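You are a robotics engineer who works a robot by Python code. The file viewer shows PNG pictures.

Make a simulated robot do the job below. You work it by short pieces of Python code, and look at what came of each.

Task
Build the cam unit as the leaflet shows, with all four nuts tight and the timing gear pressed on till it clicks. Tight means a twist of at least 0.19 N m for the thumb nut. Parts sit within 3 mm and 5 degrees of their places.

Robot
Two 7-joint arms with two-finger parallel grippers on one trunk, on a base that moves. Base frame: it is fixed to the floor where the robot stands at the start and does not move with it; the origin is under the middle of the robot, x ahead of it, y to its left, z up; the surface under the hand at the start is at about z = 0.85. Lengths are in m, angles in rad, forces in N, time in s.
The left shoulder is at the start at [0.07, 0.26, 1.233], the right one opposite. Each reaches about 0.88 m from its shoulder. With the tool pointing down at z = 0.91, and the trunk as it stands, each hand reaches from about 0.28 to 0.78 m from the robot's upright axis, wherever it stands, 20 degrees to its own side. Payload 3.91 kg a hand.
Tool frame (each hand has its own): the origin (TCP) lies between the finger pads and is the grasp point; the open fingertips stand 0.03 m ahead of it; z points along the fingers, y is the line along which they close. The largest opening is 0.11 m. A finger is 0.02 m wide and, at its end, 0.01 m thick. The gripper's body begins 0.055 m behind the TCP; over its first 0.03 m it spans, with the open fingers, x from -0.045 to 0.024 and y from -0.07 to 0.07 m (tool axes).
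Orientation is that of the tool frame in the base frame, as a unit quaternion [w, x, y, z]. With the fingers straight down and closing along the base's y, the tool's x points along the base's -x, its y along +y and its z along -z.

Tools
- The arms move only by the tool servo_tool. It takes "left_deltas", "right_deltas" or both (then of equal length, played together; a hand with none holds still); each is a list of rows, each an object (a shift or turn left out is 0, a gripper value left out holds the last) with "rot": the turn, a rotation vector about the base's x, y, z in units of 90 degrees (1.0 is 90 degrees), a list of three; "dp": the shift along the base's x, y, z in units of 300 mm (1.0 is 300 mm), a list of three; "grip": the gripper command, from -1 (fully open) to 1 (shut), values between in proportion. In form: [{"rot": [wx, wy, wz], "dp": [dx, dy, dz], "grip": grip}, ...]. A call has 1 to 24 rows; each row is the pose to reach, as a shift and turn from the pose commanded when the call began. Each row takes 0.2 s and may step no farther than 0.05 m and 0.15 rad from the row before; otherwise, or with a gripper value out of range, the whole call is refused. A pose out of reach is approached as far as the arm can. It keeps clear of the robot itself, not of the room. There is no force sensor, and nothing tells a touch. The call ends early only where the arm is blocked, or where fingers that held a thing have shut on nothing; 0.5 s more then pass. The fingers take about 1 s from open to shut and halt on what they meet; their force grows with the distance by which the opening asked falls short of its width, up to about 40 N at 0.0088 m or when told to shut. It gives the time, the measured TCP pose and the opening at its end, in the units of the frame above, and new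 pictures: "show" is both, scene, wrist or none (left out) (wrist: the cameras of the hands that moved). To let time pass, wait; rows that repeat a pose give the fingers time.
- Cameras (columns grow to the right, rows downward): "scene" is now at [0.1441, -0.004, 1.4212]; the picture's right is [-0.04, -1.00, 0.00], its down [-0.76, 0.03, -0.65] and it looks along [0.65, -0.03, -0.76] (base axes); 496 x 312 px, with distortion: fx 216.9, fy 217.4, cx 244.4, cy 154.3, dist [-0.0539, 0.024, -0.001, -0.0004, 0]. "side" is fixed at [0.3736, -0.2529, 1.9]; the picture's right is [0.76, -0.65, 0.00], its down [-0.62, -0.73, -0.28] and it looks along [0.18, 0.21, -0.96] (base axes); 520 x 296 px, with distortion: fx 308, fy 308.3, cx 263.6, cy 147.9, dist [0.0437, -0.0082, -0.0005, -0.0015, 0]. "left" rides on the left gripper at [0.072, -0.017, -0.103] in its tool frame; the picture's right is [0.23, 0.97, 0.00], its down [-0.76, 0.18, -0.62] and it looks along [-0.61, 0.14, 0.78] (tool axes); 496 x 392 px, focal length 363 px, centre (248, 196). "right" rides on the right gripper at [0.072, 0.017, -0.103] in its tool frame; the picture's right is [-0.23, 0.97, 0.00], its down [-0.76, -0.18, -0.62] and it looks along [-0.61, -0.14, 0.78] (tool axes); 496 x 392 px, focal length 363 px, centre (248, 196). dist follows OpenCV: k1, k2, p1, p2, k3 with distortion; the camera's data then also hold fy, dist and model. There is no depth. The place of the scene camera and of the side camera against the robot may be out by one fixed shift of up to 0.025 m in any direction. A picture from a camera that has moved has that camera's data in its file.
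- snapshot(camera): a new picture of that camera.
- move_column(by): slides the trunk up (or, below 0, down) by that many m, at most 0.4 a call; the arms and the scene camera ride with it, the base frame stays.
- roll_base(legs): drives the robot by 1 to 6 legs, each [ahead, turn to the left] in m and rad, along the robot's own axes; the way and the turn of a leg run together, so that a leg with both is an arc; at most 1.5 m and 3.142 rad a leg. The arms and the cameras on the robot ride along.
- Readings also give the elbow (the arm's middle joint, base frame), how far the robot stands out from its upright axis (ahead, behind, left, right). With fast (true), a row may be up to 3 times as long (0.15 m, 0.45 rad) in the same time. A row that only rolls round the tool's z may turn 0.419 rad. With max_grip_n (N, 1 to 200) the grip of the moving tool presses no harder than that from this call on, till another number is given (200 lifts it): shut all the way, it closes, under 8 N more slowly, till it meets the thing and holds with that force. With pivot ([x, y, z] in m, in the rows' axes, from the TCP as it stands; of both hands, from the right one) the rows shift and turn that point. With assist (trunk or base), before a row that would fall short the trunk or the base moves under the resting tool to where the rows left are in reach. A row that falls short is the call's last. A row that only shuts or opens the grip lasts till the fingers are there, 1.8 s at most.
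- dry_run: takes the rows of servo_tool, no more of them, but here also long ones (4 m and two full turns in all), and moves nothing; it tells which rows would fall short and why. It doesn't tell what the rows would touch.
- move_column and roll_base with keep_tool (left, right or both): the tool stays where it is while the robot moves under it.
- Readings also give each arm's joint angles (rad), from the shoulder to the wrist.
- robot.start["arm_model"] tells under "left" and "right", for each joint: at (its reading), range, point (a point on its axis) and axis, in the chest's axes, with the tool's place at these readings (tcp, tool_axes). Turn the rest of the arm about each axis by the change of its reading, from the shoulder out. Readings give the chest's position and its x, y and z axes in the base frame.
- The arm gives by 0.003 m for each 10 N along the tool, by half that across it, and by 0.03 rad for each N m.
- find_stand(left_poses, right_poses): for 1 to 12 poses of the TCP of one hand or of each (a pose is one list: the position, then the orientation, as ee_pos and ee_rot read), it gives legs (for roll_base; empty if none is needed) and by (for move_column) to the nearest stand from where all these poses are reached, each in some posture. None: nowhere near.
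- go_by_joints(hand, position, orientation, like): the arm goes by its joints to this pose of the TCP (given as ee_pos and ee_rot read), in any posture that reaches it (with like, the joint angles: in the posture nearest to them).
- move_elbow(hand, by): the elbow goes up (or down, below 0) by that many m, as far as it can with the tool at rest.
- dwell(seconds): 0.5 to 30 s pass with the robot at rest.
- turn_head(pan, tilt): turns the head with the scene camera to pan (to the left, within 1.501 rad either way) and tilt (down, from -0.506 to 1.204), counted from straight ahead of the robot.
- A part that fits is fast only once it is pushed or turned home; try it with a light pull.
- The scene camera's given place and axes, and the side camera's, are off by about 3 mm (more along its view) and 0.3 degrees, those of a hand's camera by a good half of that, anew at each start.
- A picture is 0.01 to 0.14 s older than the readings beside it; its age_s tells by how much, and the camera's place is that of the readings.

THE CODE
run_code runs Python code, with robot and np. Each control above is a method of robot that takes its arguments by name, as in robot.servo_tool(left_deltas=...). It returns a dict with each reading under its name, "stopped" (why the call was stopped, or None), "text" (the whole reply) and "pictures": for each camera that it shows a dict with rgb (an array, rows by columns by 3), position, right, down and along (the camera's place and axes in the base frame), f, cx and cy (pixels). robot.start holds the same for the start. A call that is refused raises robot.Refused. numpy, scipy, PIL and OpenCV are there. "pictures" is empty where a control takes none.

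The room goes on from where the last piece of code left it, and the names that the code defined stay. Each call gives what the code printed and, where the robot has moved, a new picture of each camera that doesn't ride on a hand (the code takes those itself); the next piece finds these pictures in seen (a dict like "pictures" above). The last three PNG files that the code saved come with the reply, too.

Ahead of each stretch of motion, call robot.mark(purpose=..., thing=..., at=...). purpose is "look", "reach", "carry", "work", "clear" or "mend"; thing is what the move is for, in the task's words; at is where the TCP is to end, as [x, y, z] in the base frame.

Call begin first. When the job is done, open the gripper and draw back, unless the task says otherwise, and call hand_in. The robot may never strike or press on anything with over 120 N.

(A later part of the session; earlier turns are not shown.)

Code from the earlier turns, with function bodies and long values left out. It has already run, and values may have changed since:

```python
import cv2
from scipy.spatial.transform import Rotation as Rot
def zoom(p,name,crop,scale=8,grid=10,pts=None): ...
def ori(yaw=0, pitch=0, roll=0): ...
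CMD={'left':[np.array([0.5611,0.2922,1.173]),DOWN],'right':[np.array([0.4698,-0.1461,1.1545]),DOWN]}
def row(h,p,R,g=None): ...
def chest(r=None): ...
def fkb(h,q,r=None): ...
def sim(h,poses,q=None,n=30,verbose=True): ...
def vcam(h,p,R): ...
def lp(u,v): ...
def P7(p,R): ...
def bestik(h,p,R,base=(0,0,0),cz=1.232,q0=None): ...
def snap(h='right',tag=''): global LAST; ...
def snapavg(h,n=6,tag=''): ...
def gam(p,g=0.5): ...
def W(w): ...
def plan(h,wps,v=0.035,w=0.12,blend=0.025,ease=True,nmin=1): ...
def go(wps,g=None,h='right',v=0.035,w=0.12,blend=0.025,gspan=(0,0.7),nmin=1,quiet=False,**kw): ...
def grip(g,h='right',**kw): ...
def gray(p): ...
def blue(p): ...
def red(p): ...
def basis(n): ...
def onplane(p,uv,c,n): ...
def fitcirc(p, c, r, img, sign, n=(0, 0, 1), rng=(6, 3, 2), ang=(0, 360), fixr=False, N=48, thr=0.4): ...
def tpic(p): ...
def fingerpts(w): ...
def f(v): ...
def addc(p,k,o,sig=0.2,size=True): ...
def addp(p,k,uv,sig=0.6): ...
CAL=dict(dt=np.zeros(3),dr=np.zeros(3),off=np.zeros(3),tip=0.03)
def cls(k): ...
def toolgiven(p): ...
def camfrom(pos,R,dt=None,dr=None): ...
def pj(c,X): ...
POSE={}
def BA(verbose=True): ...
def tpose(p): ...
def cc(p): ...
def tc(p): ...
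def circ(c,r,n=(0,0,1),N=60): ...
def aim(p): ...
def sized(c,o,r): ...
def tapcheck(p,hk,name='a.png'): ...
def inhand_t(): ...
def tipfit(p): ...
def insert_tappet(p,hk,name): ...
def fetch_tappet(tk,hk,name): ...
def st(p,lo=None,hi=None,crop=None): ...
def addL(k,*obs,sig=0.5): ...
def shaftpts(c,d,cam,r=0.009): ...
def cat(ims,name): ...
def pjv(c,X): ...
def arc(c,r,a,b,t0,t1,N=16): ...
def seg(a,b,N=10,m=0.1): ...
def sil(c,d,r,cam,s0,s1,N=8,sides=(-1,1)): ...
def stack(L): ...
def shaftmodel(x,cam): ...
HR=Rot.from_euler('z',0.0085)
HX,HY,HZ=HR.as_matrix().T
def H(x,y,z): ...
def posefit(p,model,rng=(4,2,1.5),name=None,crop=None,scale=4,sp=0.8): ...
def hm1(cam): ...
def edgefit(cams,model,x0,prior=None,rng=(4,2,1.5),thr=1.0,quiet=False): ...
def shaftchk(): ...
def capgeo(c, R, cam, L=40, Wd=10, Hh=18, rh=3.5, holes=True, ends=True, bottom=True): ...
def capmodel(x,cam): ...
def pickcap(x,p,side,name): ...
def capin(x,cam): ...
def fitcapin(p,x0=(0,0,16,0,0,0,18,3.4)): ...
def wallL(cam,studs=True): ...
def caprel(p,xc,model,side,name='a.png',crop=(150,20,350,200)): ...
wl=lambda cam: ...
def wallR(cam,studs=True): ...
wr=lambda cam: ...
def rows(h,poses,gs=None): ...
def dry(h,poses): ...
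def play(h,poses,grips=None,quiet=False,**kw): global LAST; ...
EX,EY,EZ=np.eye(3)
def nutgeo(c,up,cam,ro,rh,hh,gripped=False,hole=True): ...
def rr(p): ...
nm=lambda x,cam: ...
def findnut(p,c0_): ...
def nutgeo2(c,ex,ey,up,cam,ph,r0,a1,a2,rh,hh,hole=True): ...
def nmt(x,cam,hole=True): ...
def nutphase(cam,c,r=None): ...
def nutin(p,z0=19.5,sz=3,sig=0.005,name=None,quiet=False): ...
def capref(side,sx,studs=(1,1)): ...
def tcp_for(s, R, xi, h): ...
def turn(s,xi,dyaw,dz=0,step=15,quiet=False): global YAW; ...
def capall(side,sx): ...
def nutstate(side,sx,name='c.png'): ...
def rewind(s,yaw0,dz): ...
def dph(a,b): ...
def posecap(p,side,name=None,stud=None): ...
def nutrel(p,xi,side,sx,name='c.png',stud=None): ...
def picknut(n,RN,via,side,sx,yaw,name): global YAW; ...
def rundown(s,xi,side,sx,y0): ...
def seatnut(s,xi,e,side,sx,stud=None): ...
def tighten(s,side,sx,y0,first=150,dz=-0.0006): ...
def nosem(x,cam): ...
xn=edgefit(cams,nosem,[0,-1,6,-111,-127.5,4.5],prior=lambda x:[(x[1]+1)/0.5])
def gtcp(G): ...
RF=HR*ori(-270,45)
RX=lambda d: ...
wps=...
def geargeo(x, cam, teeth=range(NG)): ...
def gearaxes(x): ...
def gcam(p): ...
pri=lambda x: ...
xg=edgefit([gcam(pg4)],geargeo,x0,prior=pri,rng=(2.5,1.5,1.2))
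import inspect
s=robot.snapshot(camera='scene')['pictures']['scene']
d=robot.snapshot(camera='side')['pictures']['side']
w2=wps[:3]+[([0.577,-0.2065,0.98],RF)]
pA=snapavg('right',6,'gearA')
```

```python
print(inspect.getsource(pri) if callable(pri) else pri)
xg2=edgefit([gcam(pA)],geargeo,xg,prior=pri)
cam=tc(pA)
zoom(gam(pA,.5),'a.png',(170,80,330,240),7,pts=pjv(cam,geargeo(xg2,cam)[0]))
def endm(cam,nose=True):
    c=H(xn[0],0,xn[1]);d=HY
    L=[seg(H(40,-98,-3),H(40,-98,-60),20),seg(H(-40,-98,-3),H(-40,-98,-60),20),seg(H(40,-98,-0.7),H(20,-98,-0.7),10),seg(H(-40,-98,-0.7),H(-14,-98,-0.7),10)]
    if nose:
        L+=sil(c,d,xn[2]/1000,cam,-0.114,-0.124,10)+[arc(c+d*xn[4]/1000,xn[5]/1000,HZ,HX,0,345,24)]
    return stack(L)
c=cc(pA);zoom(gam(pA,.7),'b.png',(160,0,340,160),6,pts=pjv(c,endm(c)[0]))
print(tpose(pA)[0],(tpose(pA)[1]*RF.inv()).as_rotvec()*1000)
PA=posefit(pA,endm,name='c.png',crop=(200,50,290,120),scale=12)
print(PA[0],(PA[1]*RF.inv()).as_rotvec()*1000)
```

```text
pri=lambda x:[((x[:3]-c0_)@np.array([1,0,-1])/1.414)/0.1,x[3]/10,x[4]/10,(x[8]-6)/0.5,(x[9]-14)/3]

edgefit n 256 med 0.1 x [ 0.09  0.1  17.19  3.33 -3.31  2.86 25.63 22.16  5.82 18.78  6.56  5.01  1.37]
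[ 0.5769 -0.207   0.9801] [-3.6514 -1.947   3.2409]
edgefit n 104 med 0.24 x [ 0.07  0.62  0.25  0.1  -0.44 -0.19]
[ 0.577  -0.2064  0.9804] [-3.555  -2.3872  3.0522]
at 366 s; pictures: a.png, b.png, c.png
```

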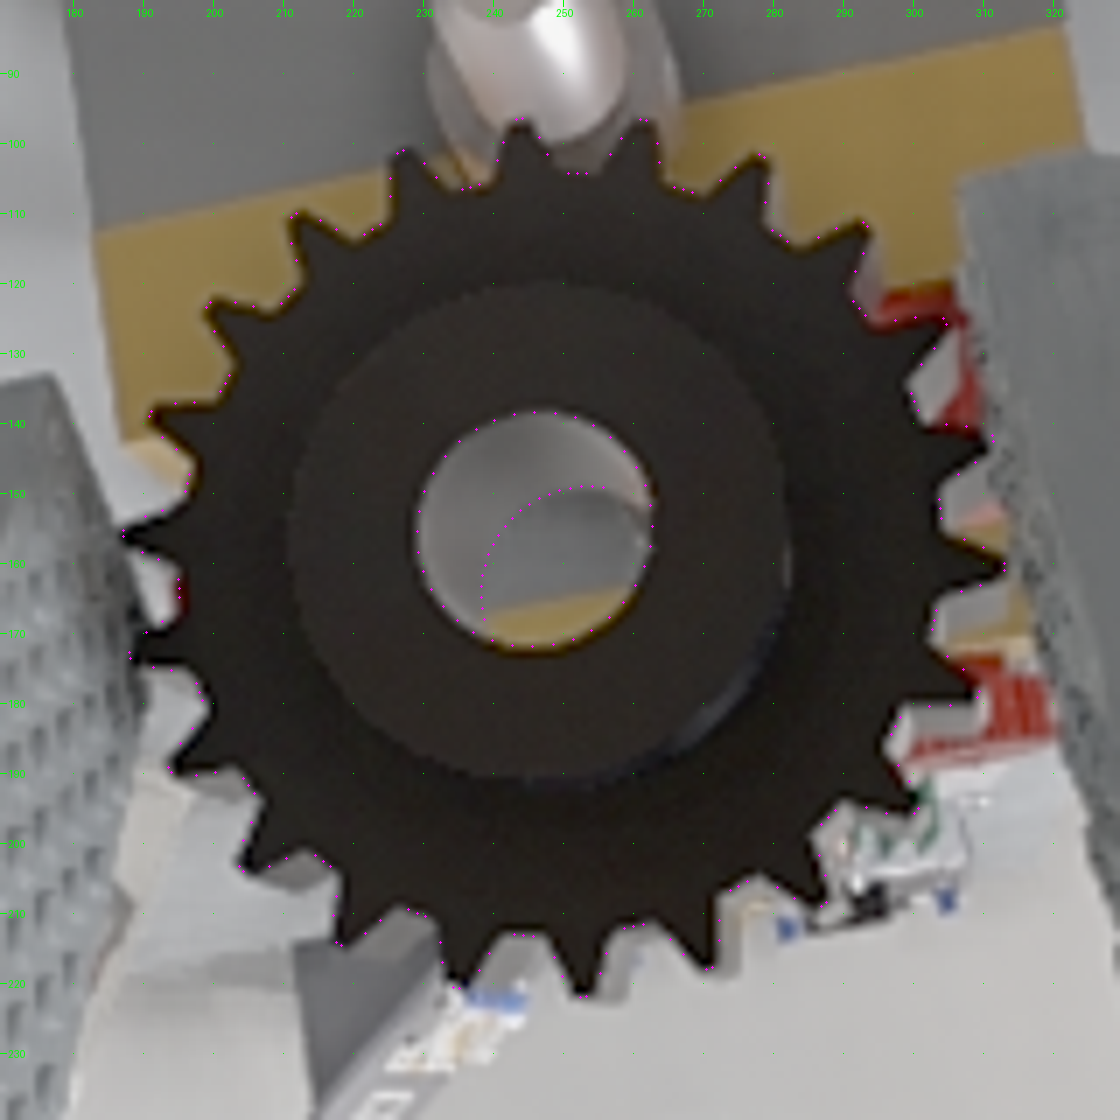

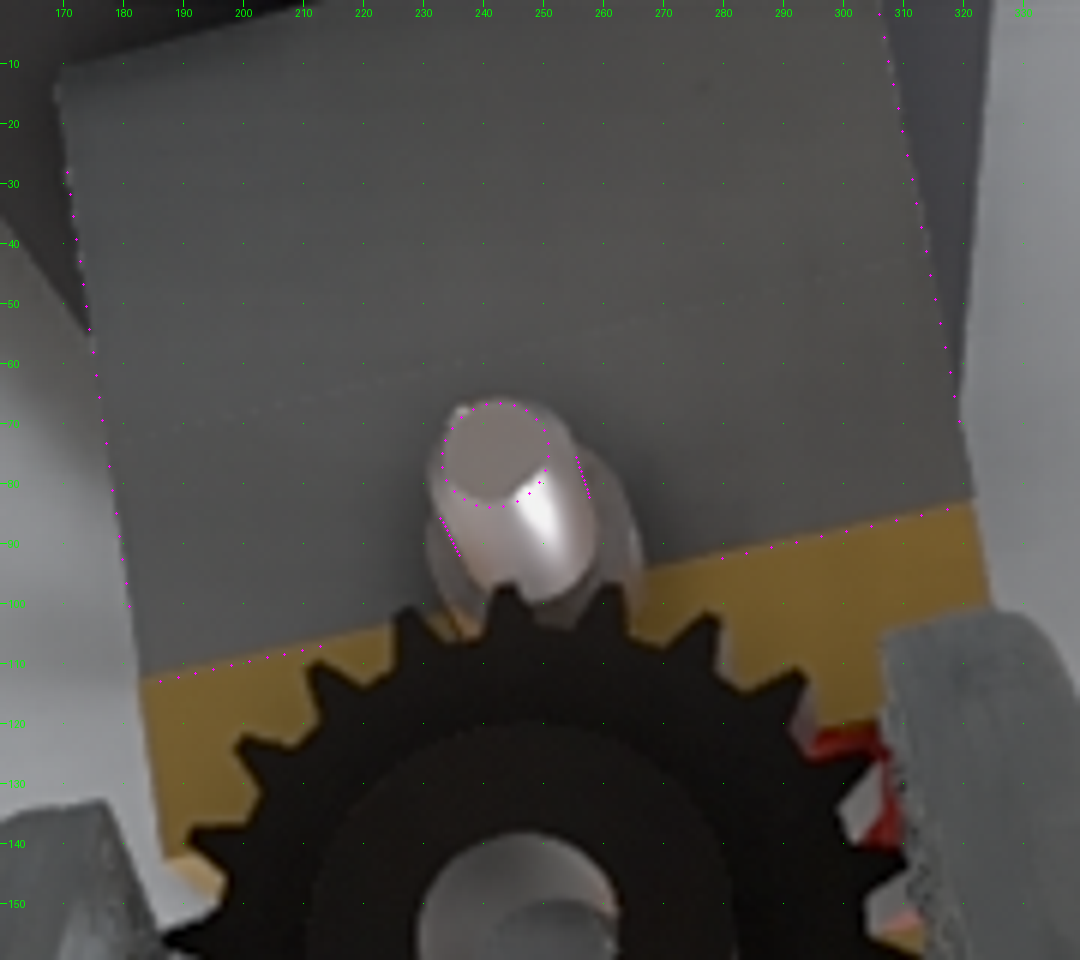

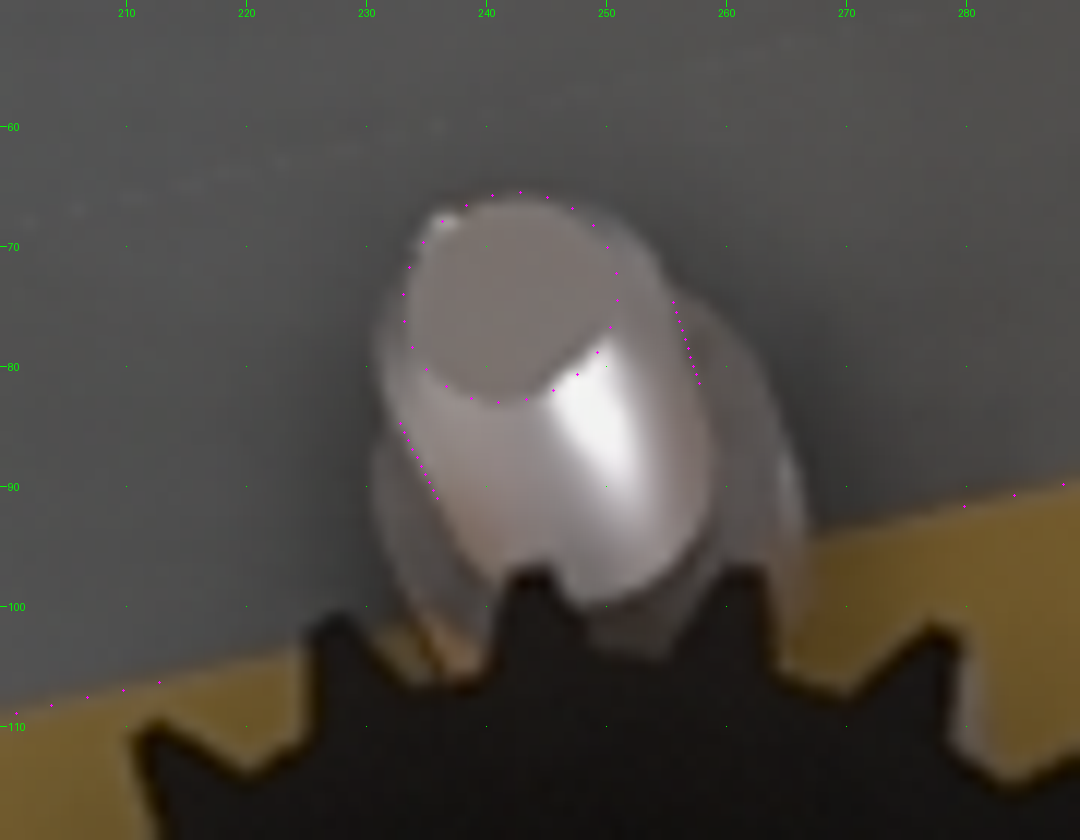

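```python
gc,gu=gearaxes((xg+xg2)/2)
def toH(P): return HR.inv().apply(np.array(P)-H(0,0,0))*1000
def gearstate(P):
    top=P[0]+P[1].apply(gc);flat=P[0]+P[1].apply(gc-0.018*gu)
    ax=HR.inv().apply(P[1].apply(gu))
    print('flat face in H',toH(flat).round(2),'off axis',(toH(flat)-[xn[0],0,xn[1]])[[0,2]].round(2),'hub top',toH(top).round(2),'axis',ax.round(4))
    return toH(flat)
gearstate(PA)
def tcpfor(y,R=RF): return H(xn[0],y,xn[1])-R.apply(gc-0.018*gu)
print(HR.inv().apply(RF.apply(gu)))
t1=tcpfor(-133);print(t1,tcpfor(-111.5))
r=go([(tcpfor(-138)+[0,0,0.012],RF),(t1+[0.0002,0,0],RF)],v=0.012,blend=0.008)
pB=snapavg('right',6,'gearB')
c=cc(pB);zoom(gam(pB,.6),'a.png',(130,40,370,270),5,pts=pjv(c,endm(c)[0]))
```

```text
flat face in H [   0.28 -138.55   44.99] off axis [ 0.75 45.86] hub top [   0.37 -156.54   45.12] axis [ 0.0051 -1.      0.0071]
[ 0.0021 -1.      0.0035]
[ 0.5761 -0.2009  0.9344] [ 0.5759 -0.1794  0.9344]
t 367.8 cmd [ 0.5763 -0.2009  0.9344] err mm [ 0.8 -0.8 -1.8] mrad [-4. -2.  6.] w 0.0508 q [2.026, 1.206, -2.065, 1.538, -1.176, 0.892, 0.476] elb [0.3158, -0.3709, 1.1527] cz 1.0931
at 368 s; pictures: scene, side, a.png
```

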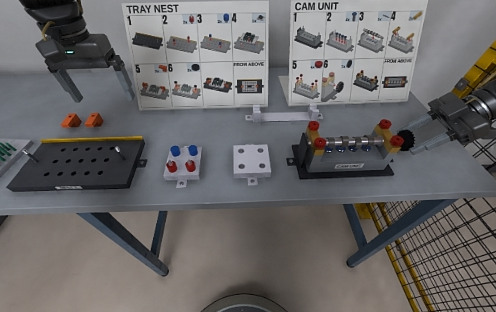

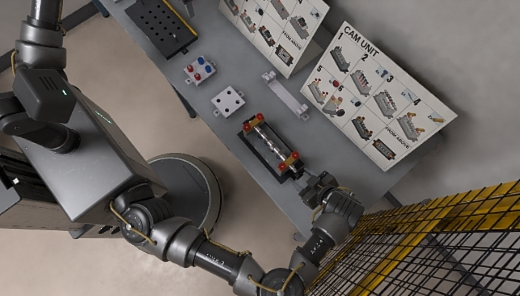

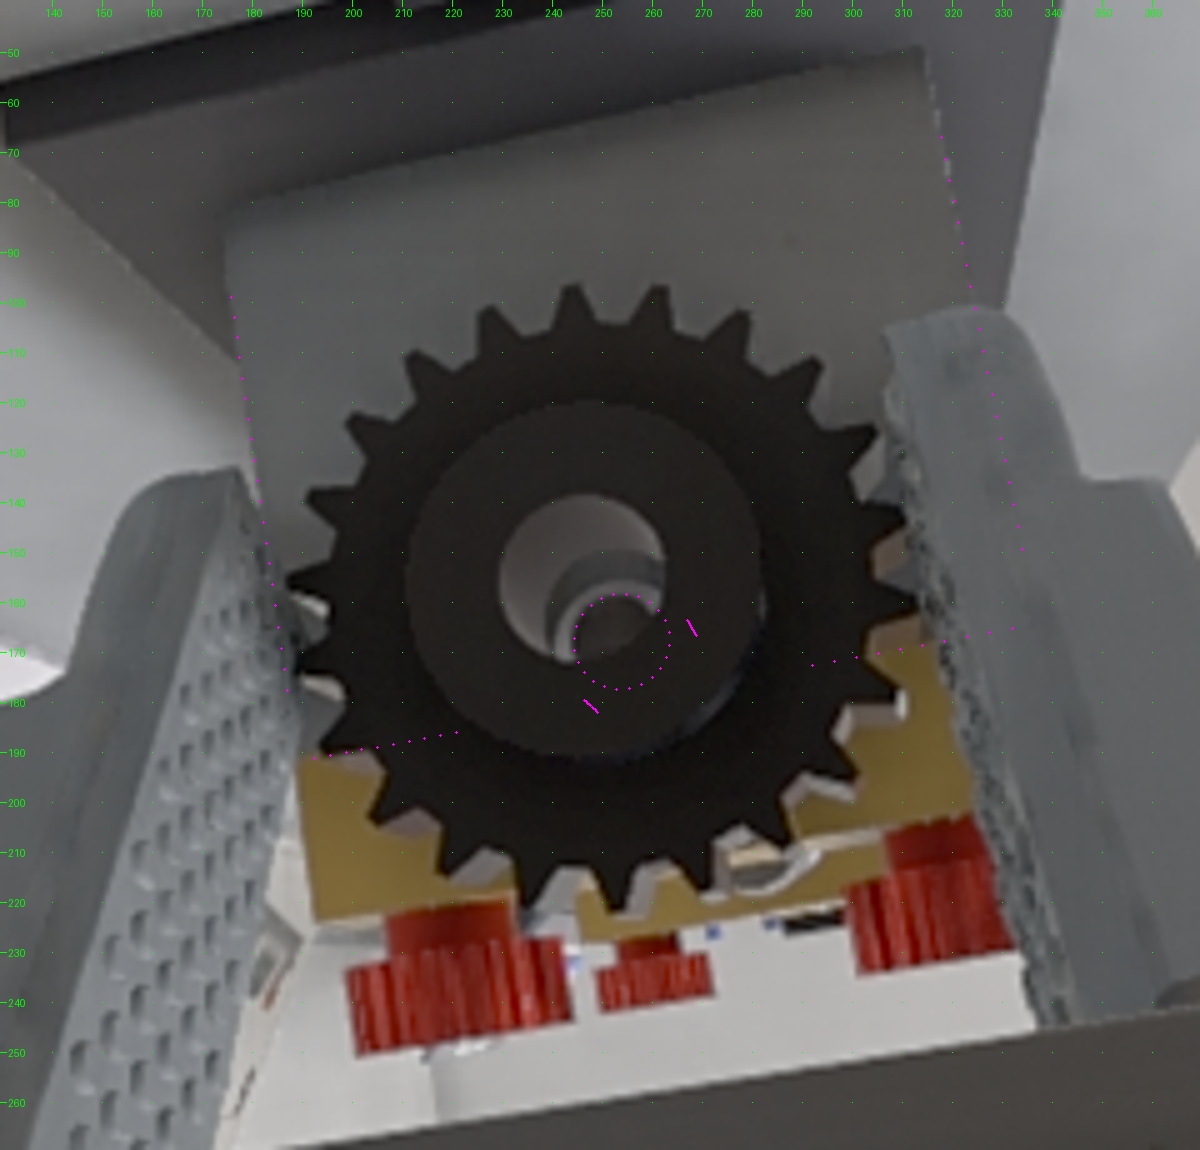

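```python
def visible(cam,X):
    uv=pjv(cam,X)
    o1=np.array([[150,135],[180,128],[193,165],[190,200],[180,290],[100,290]],np.float32);o2=np.array([[303,103],[335,96],[380,150],[400,250],[333,250],[322,195],[310,160]],np.float32)
    return np.array([ (np.hypot(u-246,v-155)<14.5) or (np.hypot(u-250,v-159)>66 and all(cv2.pointPolygonTest(o,(float(u),float(v)),False)<0 for o in(o1,o2))) for u,v in uv])
def endm2(cam,tip=True):
    c=H(xn[0],0,xn[1]);P=capall(-1,1)
    L=[seg(H(40,-98,-25),H(40,-98,-62),20),seg(H(-40,-98,-40),H(-40,-98,-64),14),seg(P(40,-10,-18),P(40,-10,0),12),seg(P(40,-10,0),P(14,-10,0),16),seg(P(-36,-10,0),P(-20,-10,0),10)]
    if tip: L+=[arc(c+HY*xn[4]/1000,xn[5]/1000,HZ,HX,0,355,72)]
    X,T=stack(L);ok=visible(cam,X);return X[ok],T[ok]
def fitend(p,name,tip=True,sp=0.8,rng=(2.5,1.5,1.2)):
    XT=endm2(cc(p),tip);return posefit(p,lambda c:XT,rng=rng,name=name,crop=(160,40,340,240),scale=6,sp=sp)
gearstate(tpose(pB))
PB0=fitend(pB,None,False);gearstate(PB0)
PB=fitend(pB,'a.png');gearstate(PB)
print(PB[0]-CMD['right'][0],(PB[1]*RF.inv()).as_rotvec()*1000)
cam=camfrom(*PB);c=H(xn[0],0,xn[1])
pts=np.r_[pjv(cam,arc(c+HY*xn[4]/1000,xn[5]/1000,HZ,HX,0,350,36)[0]),pjv(cam,arc(c+HY*(xn[4]+3)/1000,xn[2]/1000,HZ,HX,0,350,36)[0]),pjv(tc(pB),geargeo(xg2,None)[0])]
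zoom(gam(pB,.5),'b.png',(222,130,275,183),18,pts=pts)
```

```text
flat face in H [  -0.87 -133.5    -1.76] off axis [-0.39 -0.89] hub top [  -0.72 -151.5    -1.63] axis [ 0.0085 -0.9999  0.0071]
edgefit n 59 med 0.18 x [ 0.02  1.03 -0.28 -0.02 -0.29  0.02]
flat face in H [  -0.83 -132.47   -2.04] off axis [-0.36 -1.17] hub top [  -0.68 -150.47   -1.91] axis [ 0.0085 -0.9999  0.0071]
edgefit n 87 med 0.22 x [-0.12  0.92 -0.21 -0.08 -0.53 -0.35]
flat face in H [  -0.97 -132.58   -1.97] off axis [-0.49 -1.1 ] hub top [  -0.82 -150.58   -1.84] axis [ 0.0082 -0.9999  0.0071]
[-0.0005  0.0005 -0.001 ] [-3.6465 -1.6041  6.0972]
at 368 s; pictures: a.png, b.png
```

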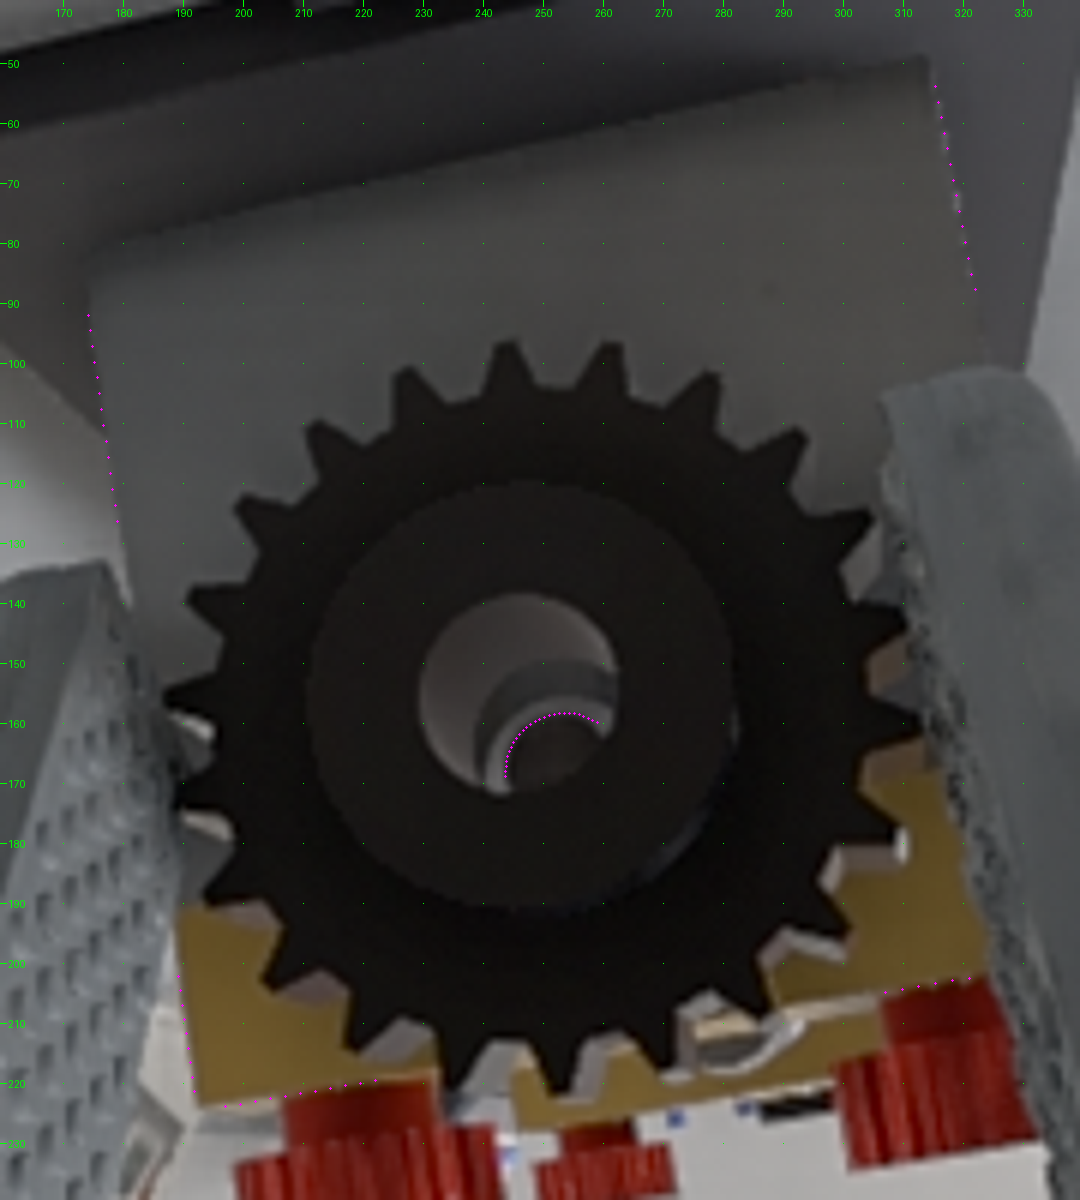

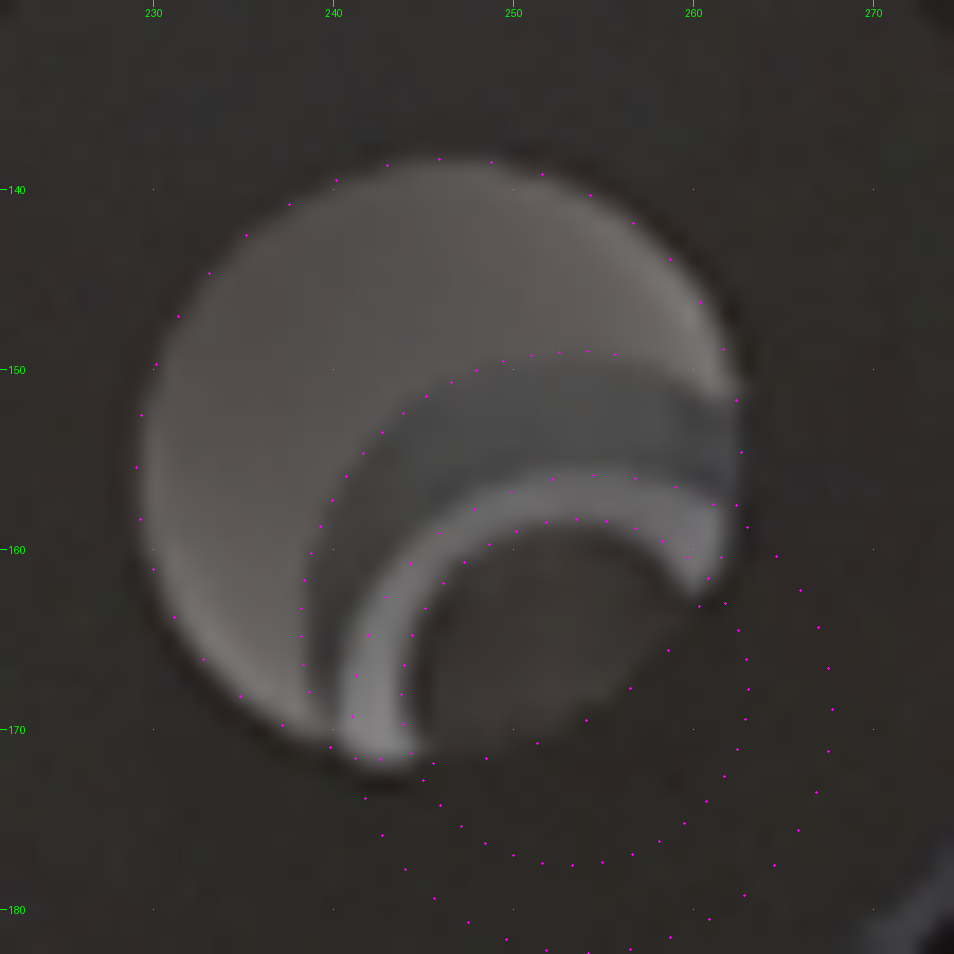

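```python
RG=Rot.from_rotvec([0.005,0.001,-0.006])*RF
COR=np.array([0.0004,-0.0003,0.0006])
robot.mark(purpose='work',thing='timing gear',at=[float(v) for v in tcpfor(-111.5,RG)])
r=play('right',[(tcpfor(y,RG)+COR,RG) for y in(-131,-128.5,-126,-123,-120)])
pC=snapavg('right',6,'gearC')
xg3=edgefit([gcam(pC)],geargeo,xg2,prior=pri)
PC=fitend(pC,'a.png',sp=1.5);gearstate(PC)
print(PC[0]-CMD['right'][0],(PC[1]*RG.inv()).as_rotvec()*1000)
def boreview(p,P,name):
    cam=camfrom(*P);c=H(xn[0],0,xn[1])
    pts=np.r_[pjv(cam,arc(c+HY*xn[4]/1000,xn[5]/1000,HZ,HX,0,350,36)[0]),pjv(tc(p),geargeo(xg2,None)[0][:36])]
    return zoom(gam(p,.5),name,(222,130,275,183),14,pts=pts)
boreview(pC,PC,'b.png')
```

```text
t 369.1 cmd [ 0.5763 -0.1882  0.9348] err mm [ 0.1 -0.6 -0.8] mrad [ 1. -3. -2.] w 0.0508 q [2.005, 1.218, -2.03, 1.583, -1.14, 0.867, 0.545] elb [0.3145, -0.3727, 1.1459] cz 1.0931
edgefit n 254 med 0.1 x [ 0.14  0.09 17.25 -1.45  0.67  2.88 25.73 22.26  5.97 17.28  6.46  5.12  1.45]
edgefit n 96 med 0.19 x [-0.64  0.71 -0.37 -0.19 -0.15 -0.21]
flat face in H [  -0.96 -120.15   -1.15] off axis [-0.48 -0.28] hub top [  -1.   -138.15   -1.18] axis [-0.0025 -1.     -0.0019]
[-0.0009  0.0001 -0.0009] [ 0.4059 -5.1483  1.3907]
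at 369 s; pictures: scene, side, a.png, b.png
```

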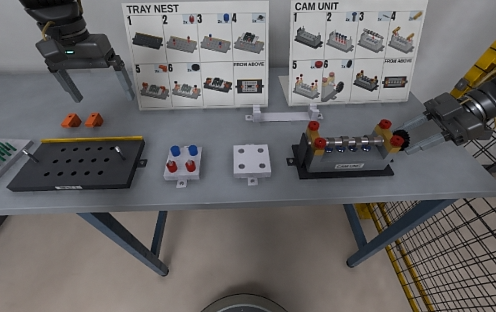

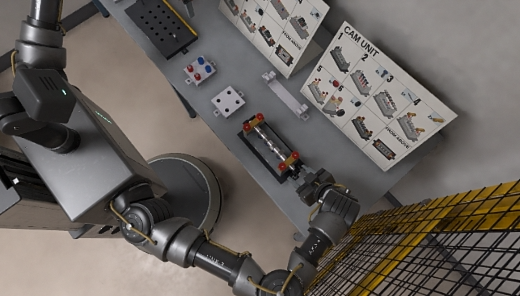

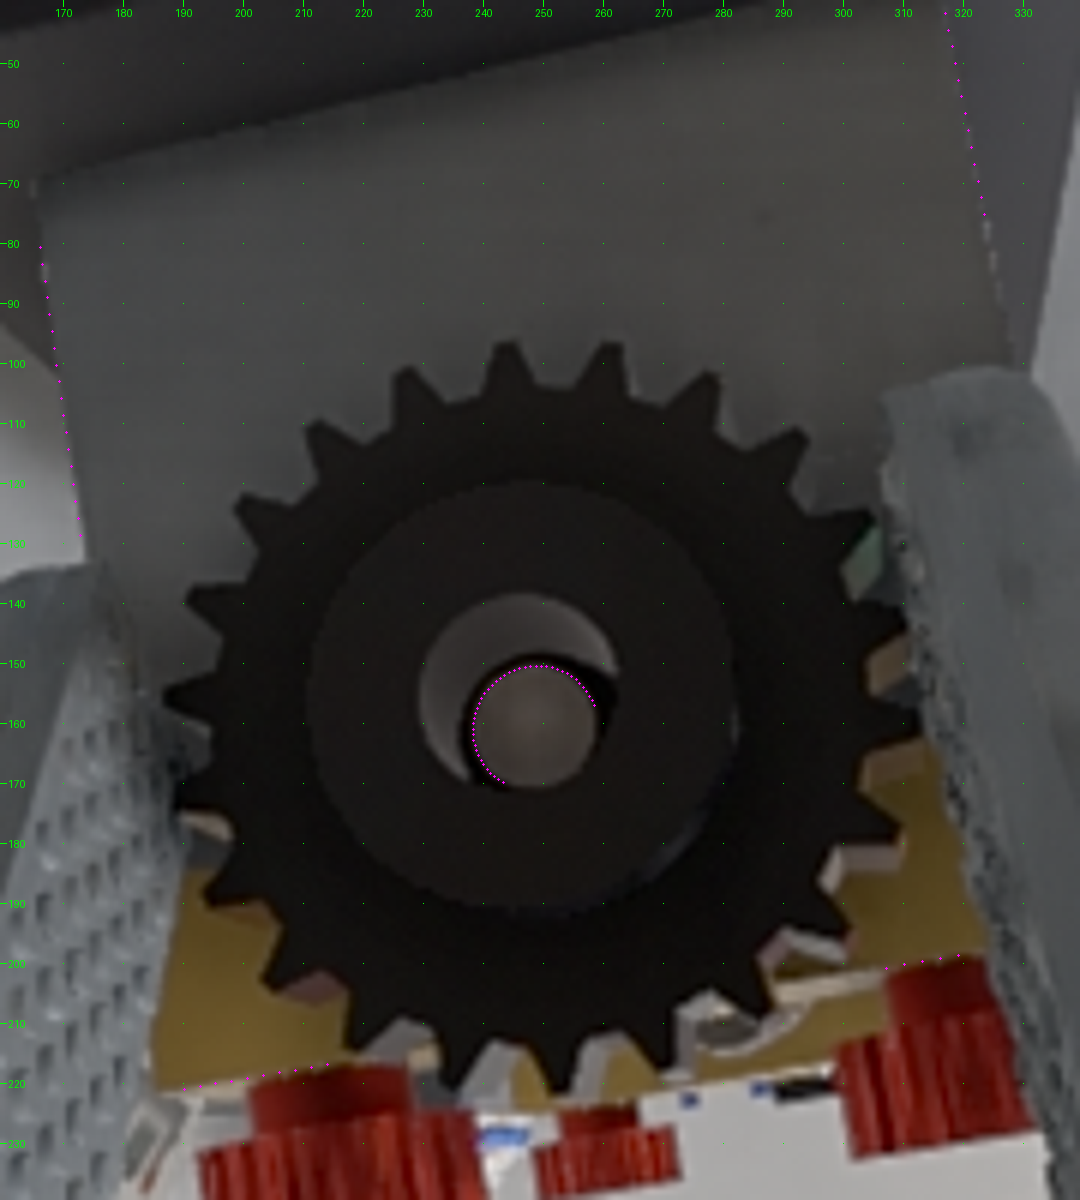

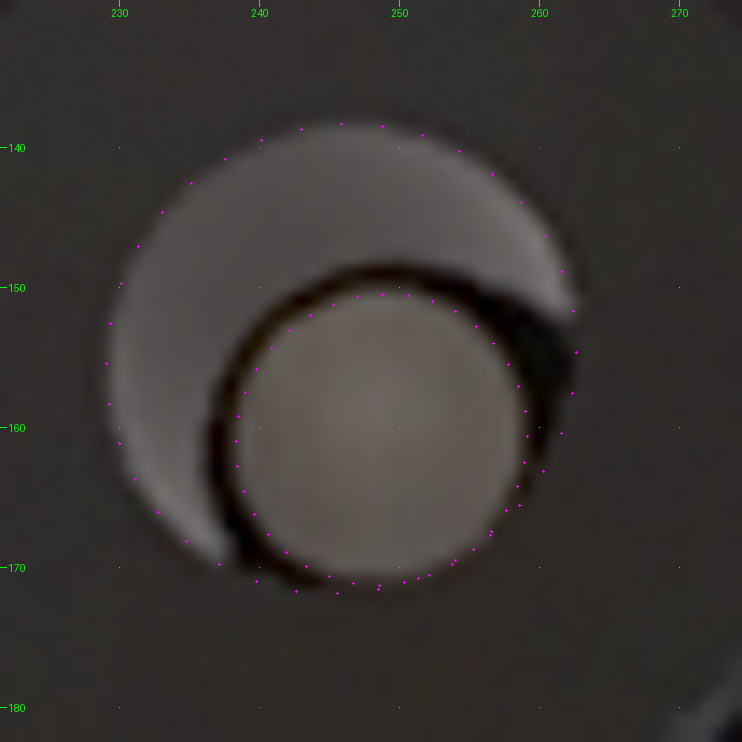

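```python
COR=np.array([0.0006,-0.0003,0.0006])
def pp(y): return (tcpfor(y,RG)+COR-[0,0,max(0,y+112)*0.0002],RG)
def meas(tag,n1='a.png',n2='b.png'):
    p=snapavg('right',8,tag)
    x=edgefit([gcam(p)],geargeo,xg2,prior=lambda x:[x[3]/30,x[4]/30,(x[6]-25.68)/0.02,(x[7]-22.21)/0.02,(x[8]-5.9)/0.1,(x[9]-18)/0.1,(x[10]-6.5)/0.05],quiet=True)
    print('gear in hand',x[:6].round(2))
    g,R=toolgiven(p);POSE[p['i']]=((g+p['read']['right_ee_pos'])/2,R)
    P=fitend(p,n1,tip=False,sp=2.5,rng=(4,2,1.2));gearstate(P)
    print('tcp - cmd',((P[0]-CMD['right'][0])*1000).round(2),((P[1]*CMD['right'][1].inv()).as_rotvec()*1000).round(1))
    c,u=gearaxes(x);ex=EY;ey=np.cross(u,ex)
    d0=toH(P[0]+P[1].apply(c))[1]
    m=lambda z,cam:arc(c-u*z[0]/1000+ex*z[1]/1000+ey*z[2]/1000,z[3]/1000,ex,ey,0,355,72)
    z=edgefit([gcam(p)],m,[xn[4]-d0,0,0,4.25],prior=lambda z:[z[1]/0.2,z[2]/0.2,(z[3]-4.25)/0.05],rng=(2,1.2,1),quiet=True)
    print('tip below hub top',z.round(2))
    zoom(gam(p,.5),n2,(222,130,275,183),14,pts=pjv(tc(p),m(z,None)[0]))
    return p,P,x,z
r=play('right',[pp(y) for y in(-117.5,-115,-113,-111,-109,-107.5,-106)])
mD=meas('gearD')
```

```text
t 370.8 cmd [ 0.5763 -0.1742  0.9336] err mm [ 0.8 -6.9  1.4] mrad [-2. -7. -0.] w 0.0508 q [1.993, 1.218, -2.005, 1.616, -1.119, 0.848, 0.583] elb [0.3178, -0.375, 1.1442] cz 1.0915
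gear in hand [ 0.19  0.15 17.06  4.25  4.55  2.85]
edgefit n 52 med 0.12 x [-0.41  1.22 -0.64  0.01 -0.02  0.01]
flat face in H [  -0.41 -112.09   -0.94] off axis [ 0.06 -0.07] hub top [  -0.45 -130.09   -0.92] axis [-0.0019 -1.      0.001 ]
tcp - cmd [-0.51 -5.76  0.61] [-2.5 -6.9  2. ]
tip below hub top [ 0.51  0.01 -0.21  4.35]
at 371 s; pictures: scene, side, a.png, b.png
```

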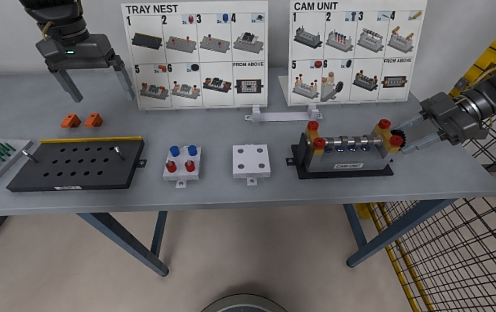

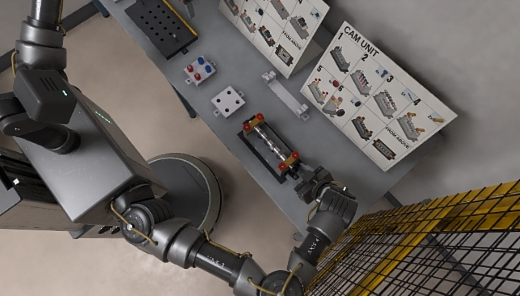

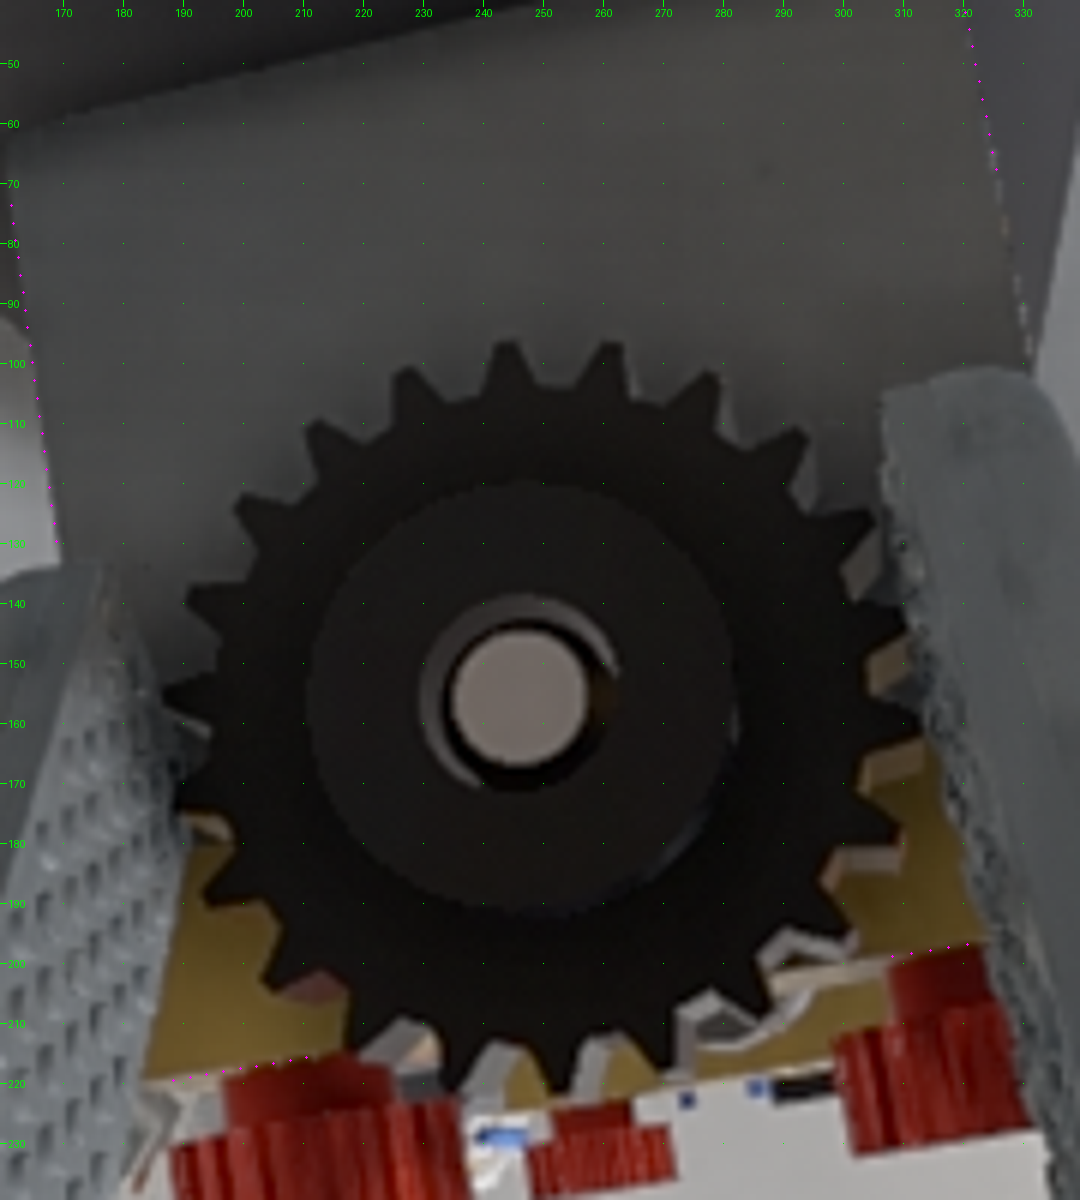

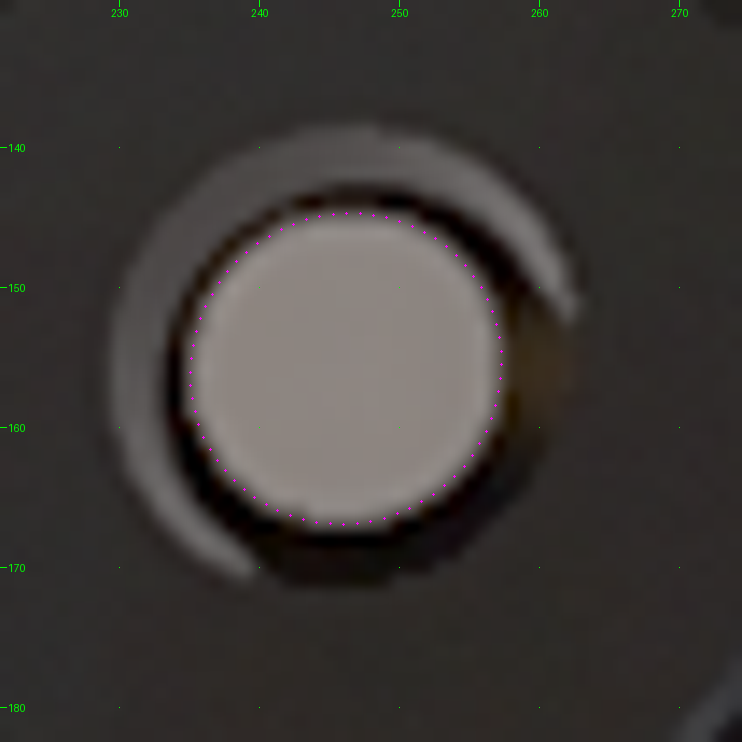

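```python
r=play('right',[pp(y) for y in(-104.5,-103,-101.5)])
mE=meas('gearE')
```

```text
t 371.5 cmd [ 0.5763 -0.1697  0.9327] err mm [  0.7 -11.2   2.3] mrad [-2. -8. -5.] w 0.0507 q [1.991, 1.222, -2.0, 1.623, -1.115, 0.84, 0.595] elb [0.3183, -0.3743, 1.1465] cz 1.093
gear in hand [ 0.3   0.09 16.9   1.42 -2.05  2.76]
edgefit n 52 med 0.22 x [-0.04  1.25 -0.6   0.01 -0.03  0.01]
flat face in H [  -0.5  -112.2    -0.98] off axis [-0.03 -0.11] hub top [  -0.6  -130.2    -0.96] axis [-0.0056 -1.      0.0011]
tcp - cmd [ -0.7  -10.37   1.47] [-2.6 -9.  -1.7]
tip below hub top [ 0.49  0.02 -0.21  4.36]
at 371 s; pictures: scene, side, a.png, b.png
```

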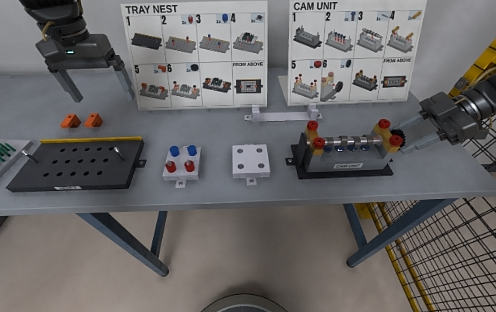

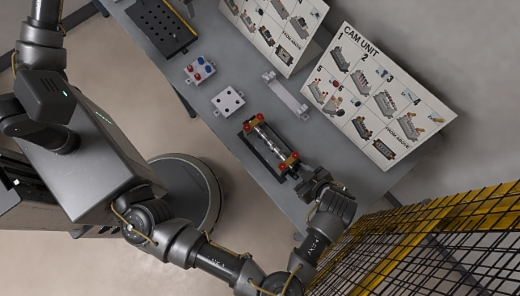

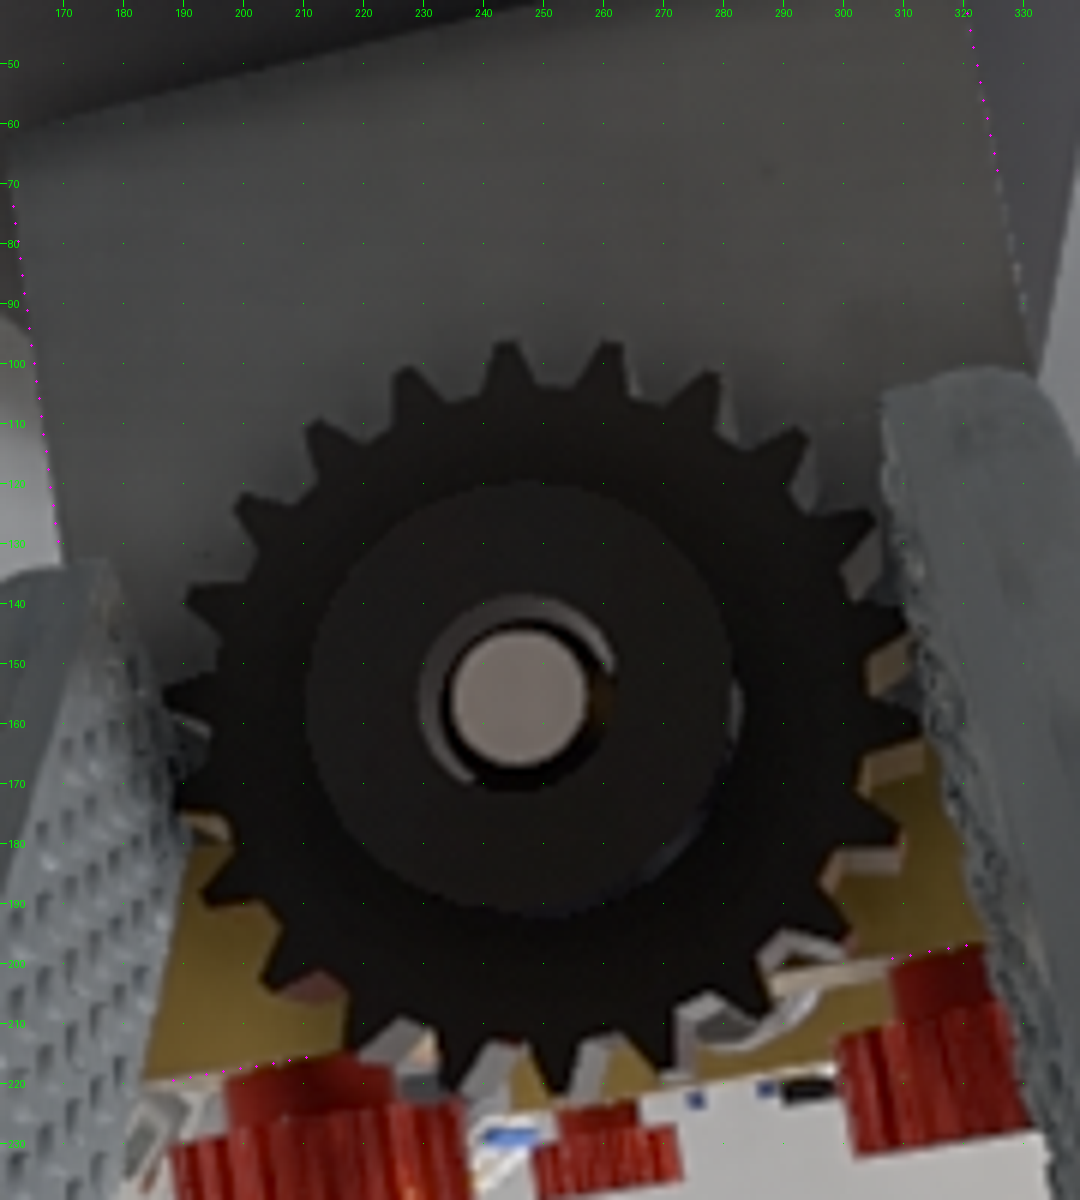

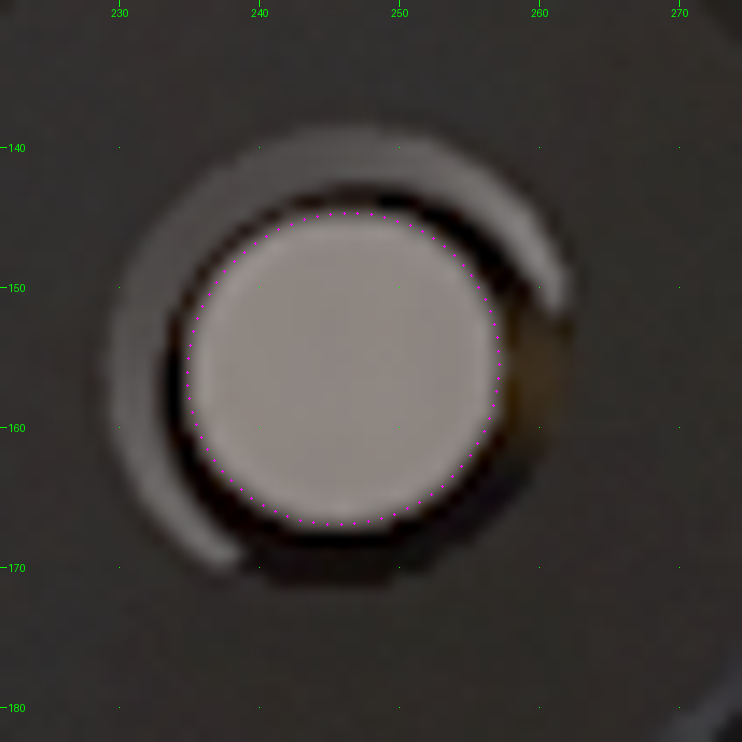

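```python
r=play('right',[pp(y) for y in(-105,-108.5,-111.5,-113.5,-115,-116)])
mF=meas('gearF')
```

```text
t 372.9 cmd [ 0.5764 -0.1842  0.9348] err mm [ 1.7  2.8 -0.1] mrad [ 1. -2.  5.] w 0.0505 q [1.99, 1.222, -2.005, 1.602, -1.131, 0.855, 0.564] elb [0.3168, -0.3714, 1.1433] cz 1.0919
gear in hand [ 0.27  0.08 16.92  3.18 -2.62  2.74]
edgefit n 50 med 0.2 x [-0.56  1.08 -0.69  0.01 -0.07  0.01]
flat face in H [   0.07 -113.33   -0.98] off axis [ 0.55 -0.11] hub top [   0.01 -131.33   -1.01] axis [-0.0034 -1.     -0.002 ]
tcp - cmd [-0.12  2.97 -0.72] [ 0.5 -4.9  0.5]
tip below hub top [ 0.58  0.04 -0.21  4.36]
at 373 s; pictures: scene, side, a.png, b.png
```

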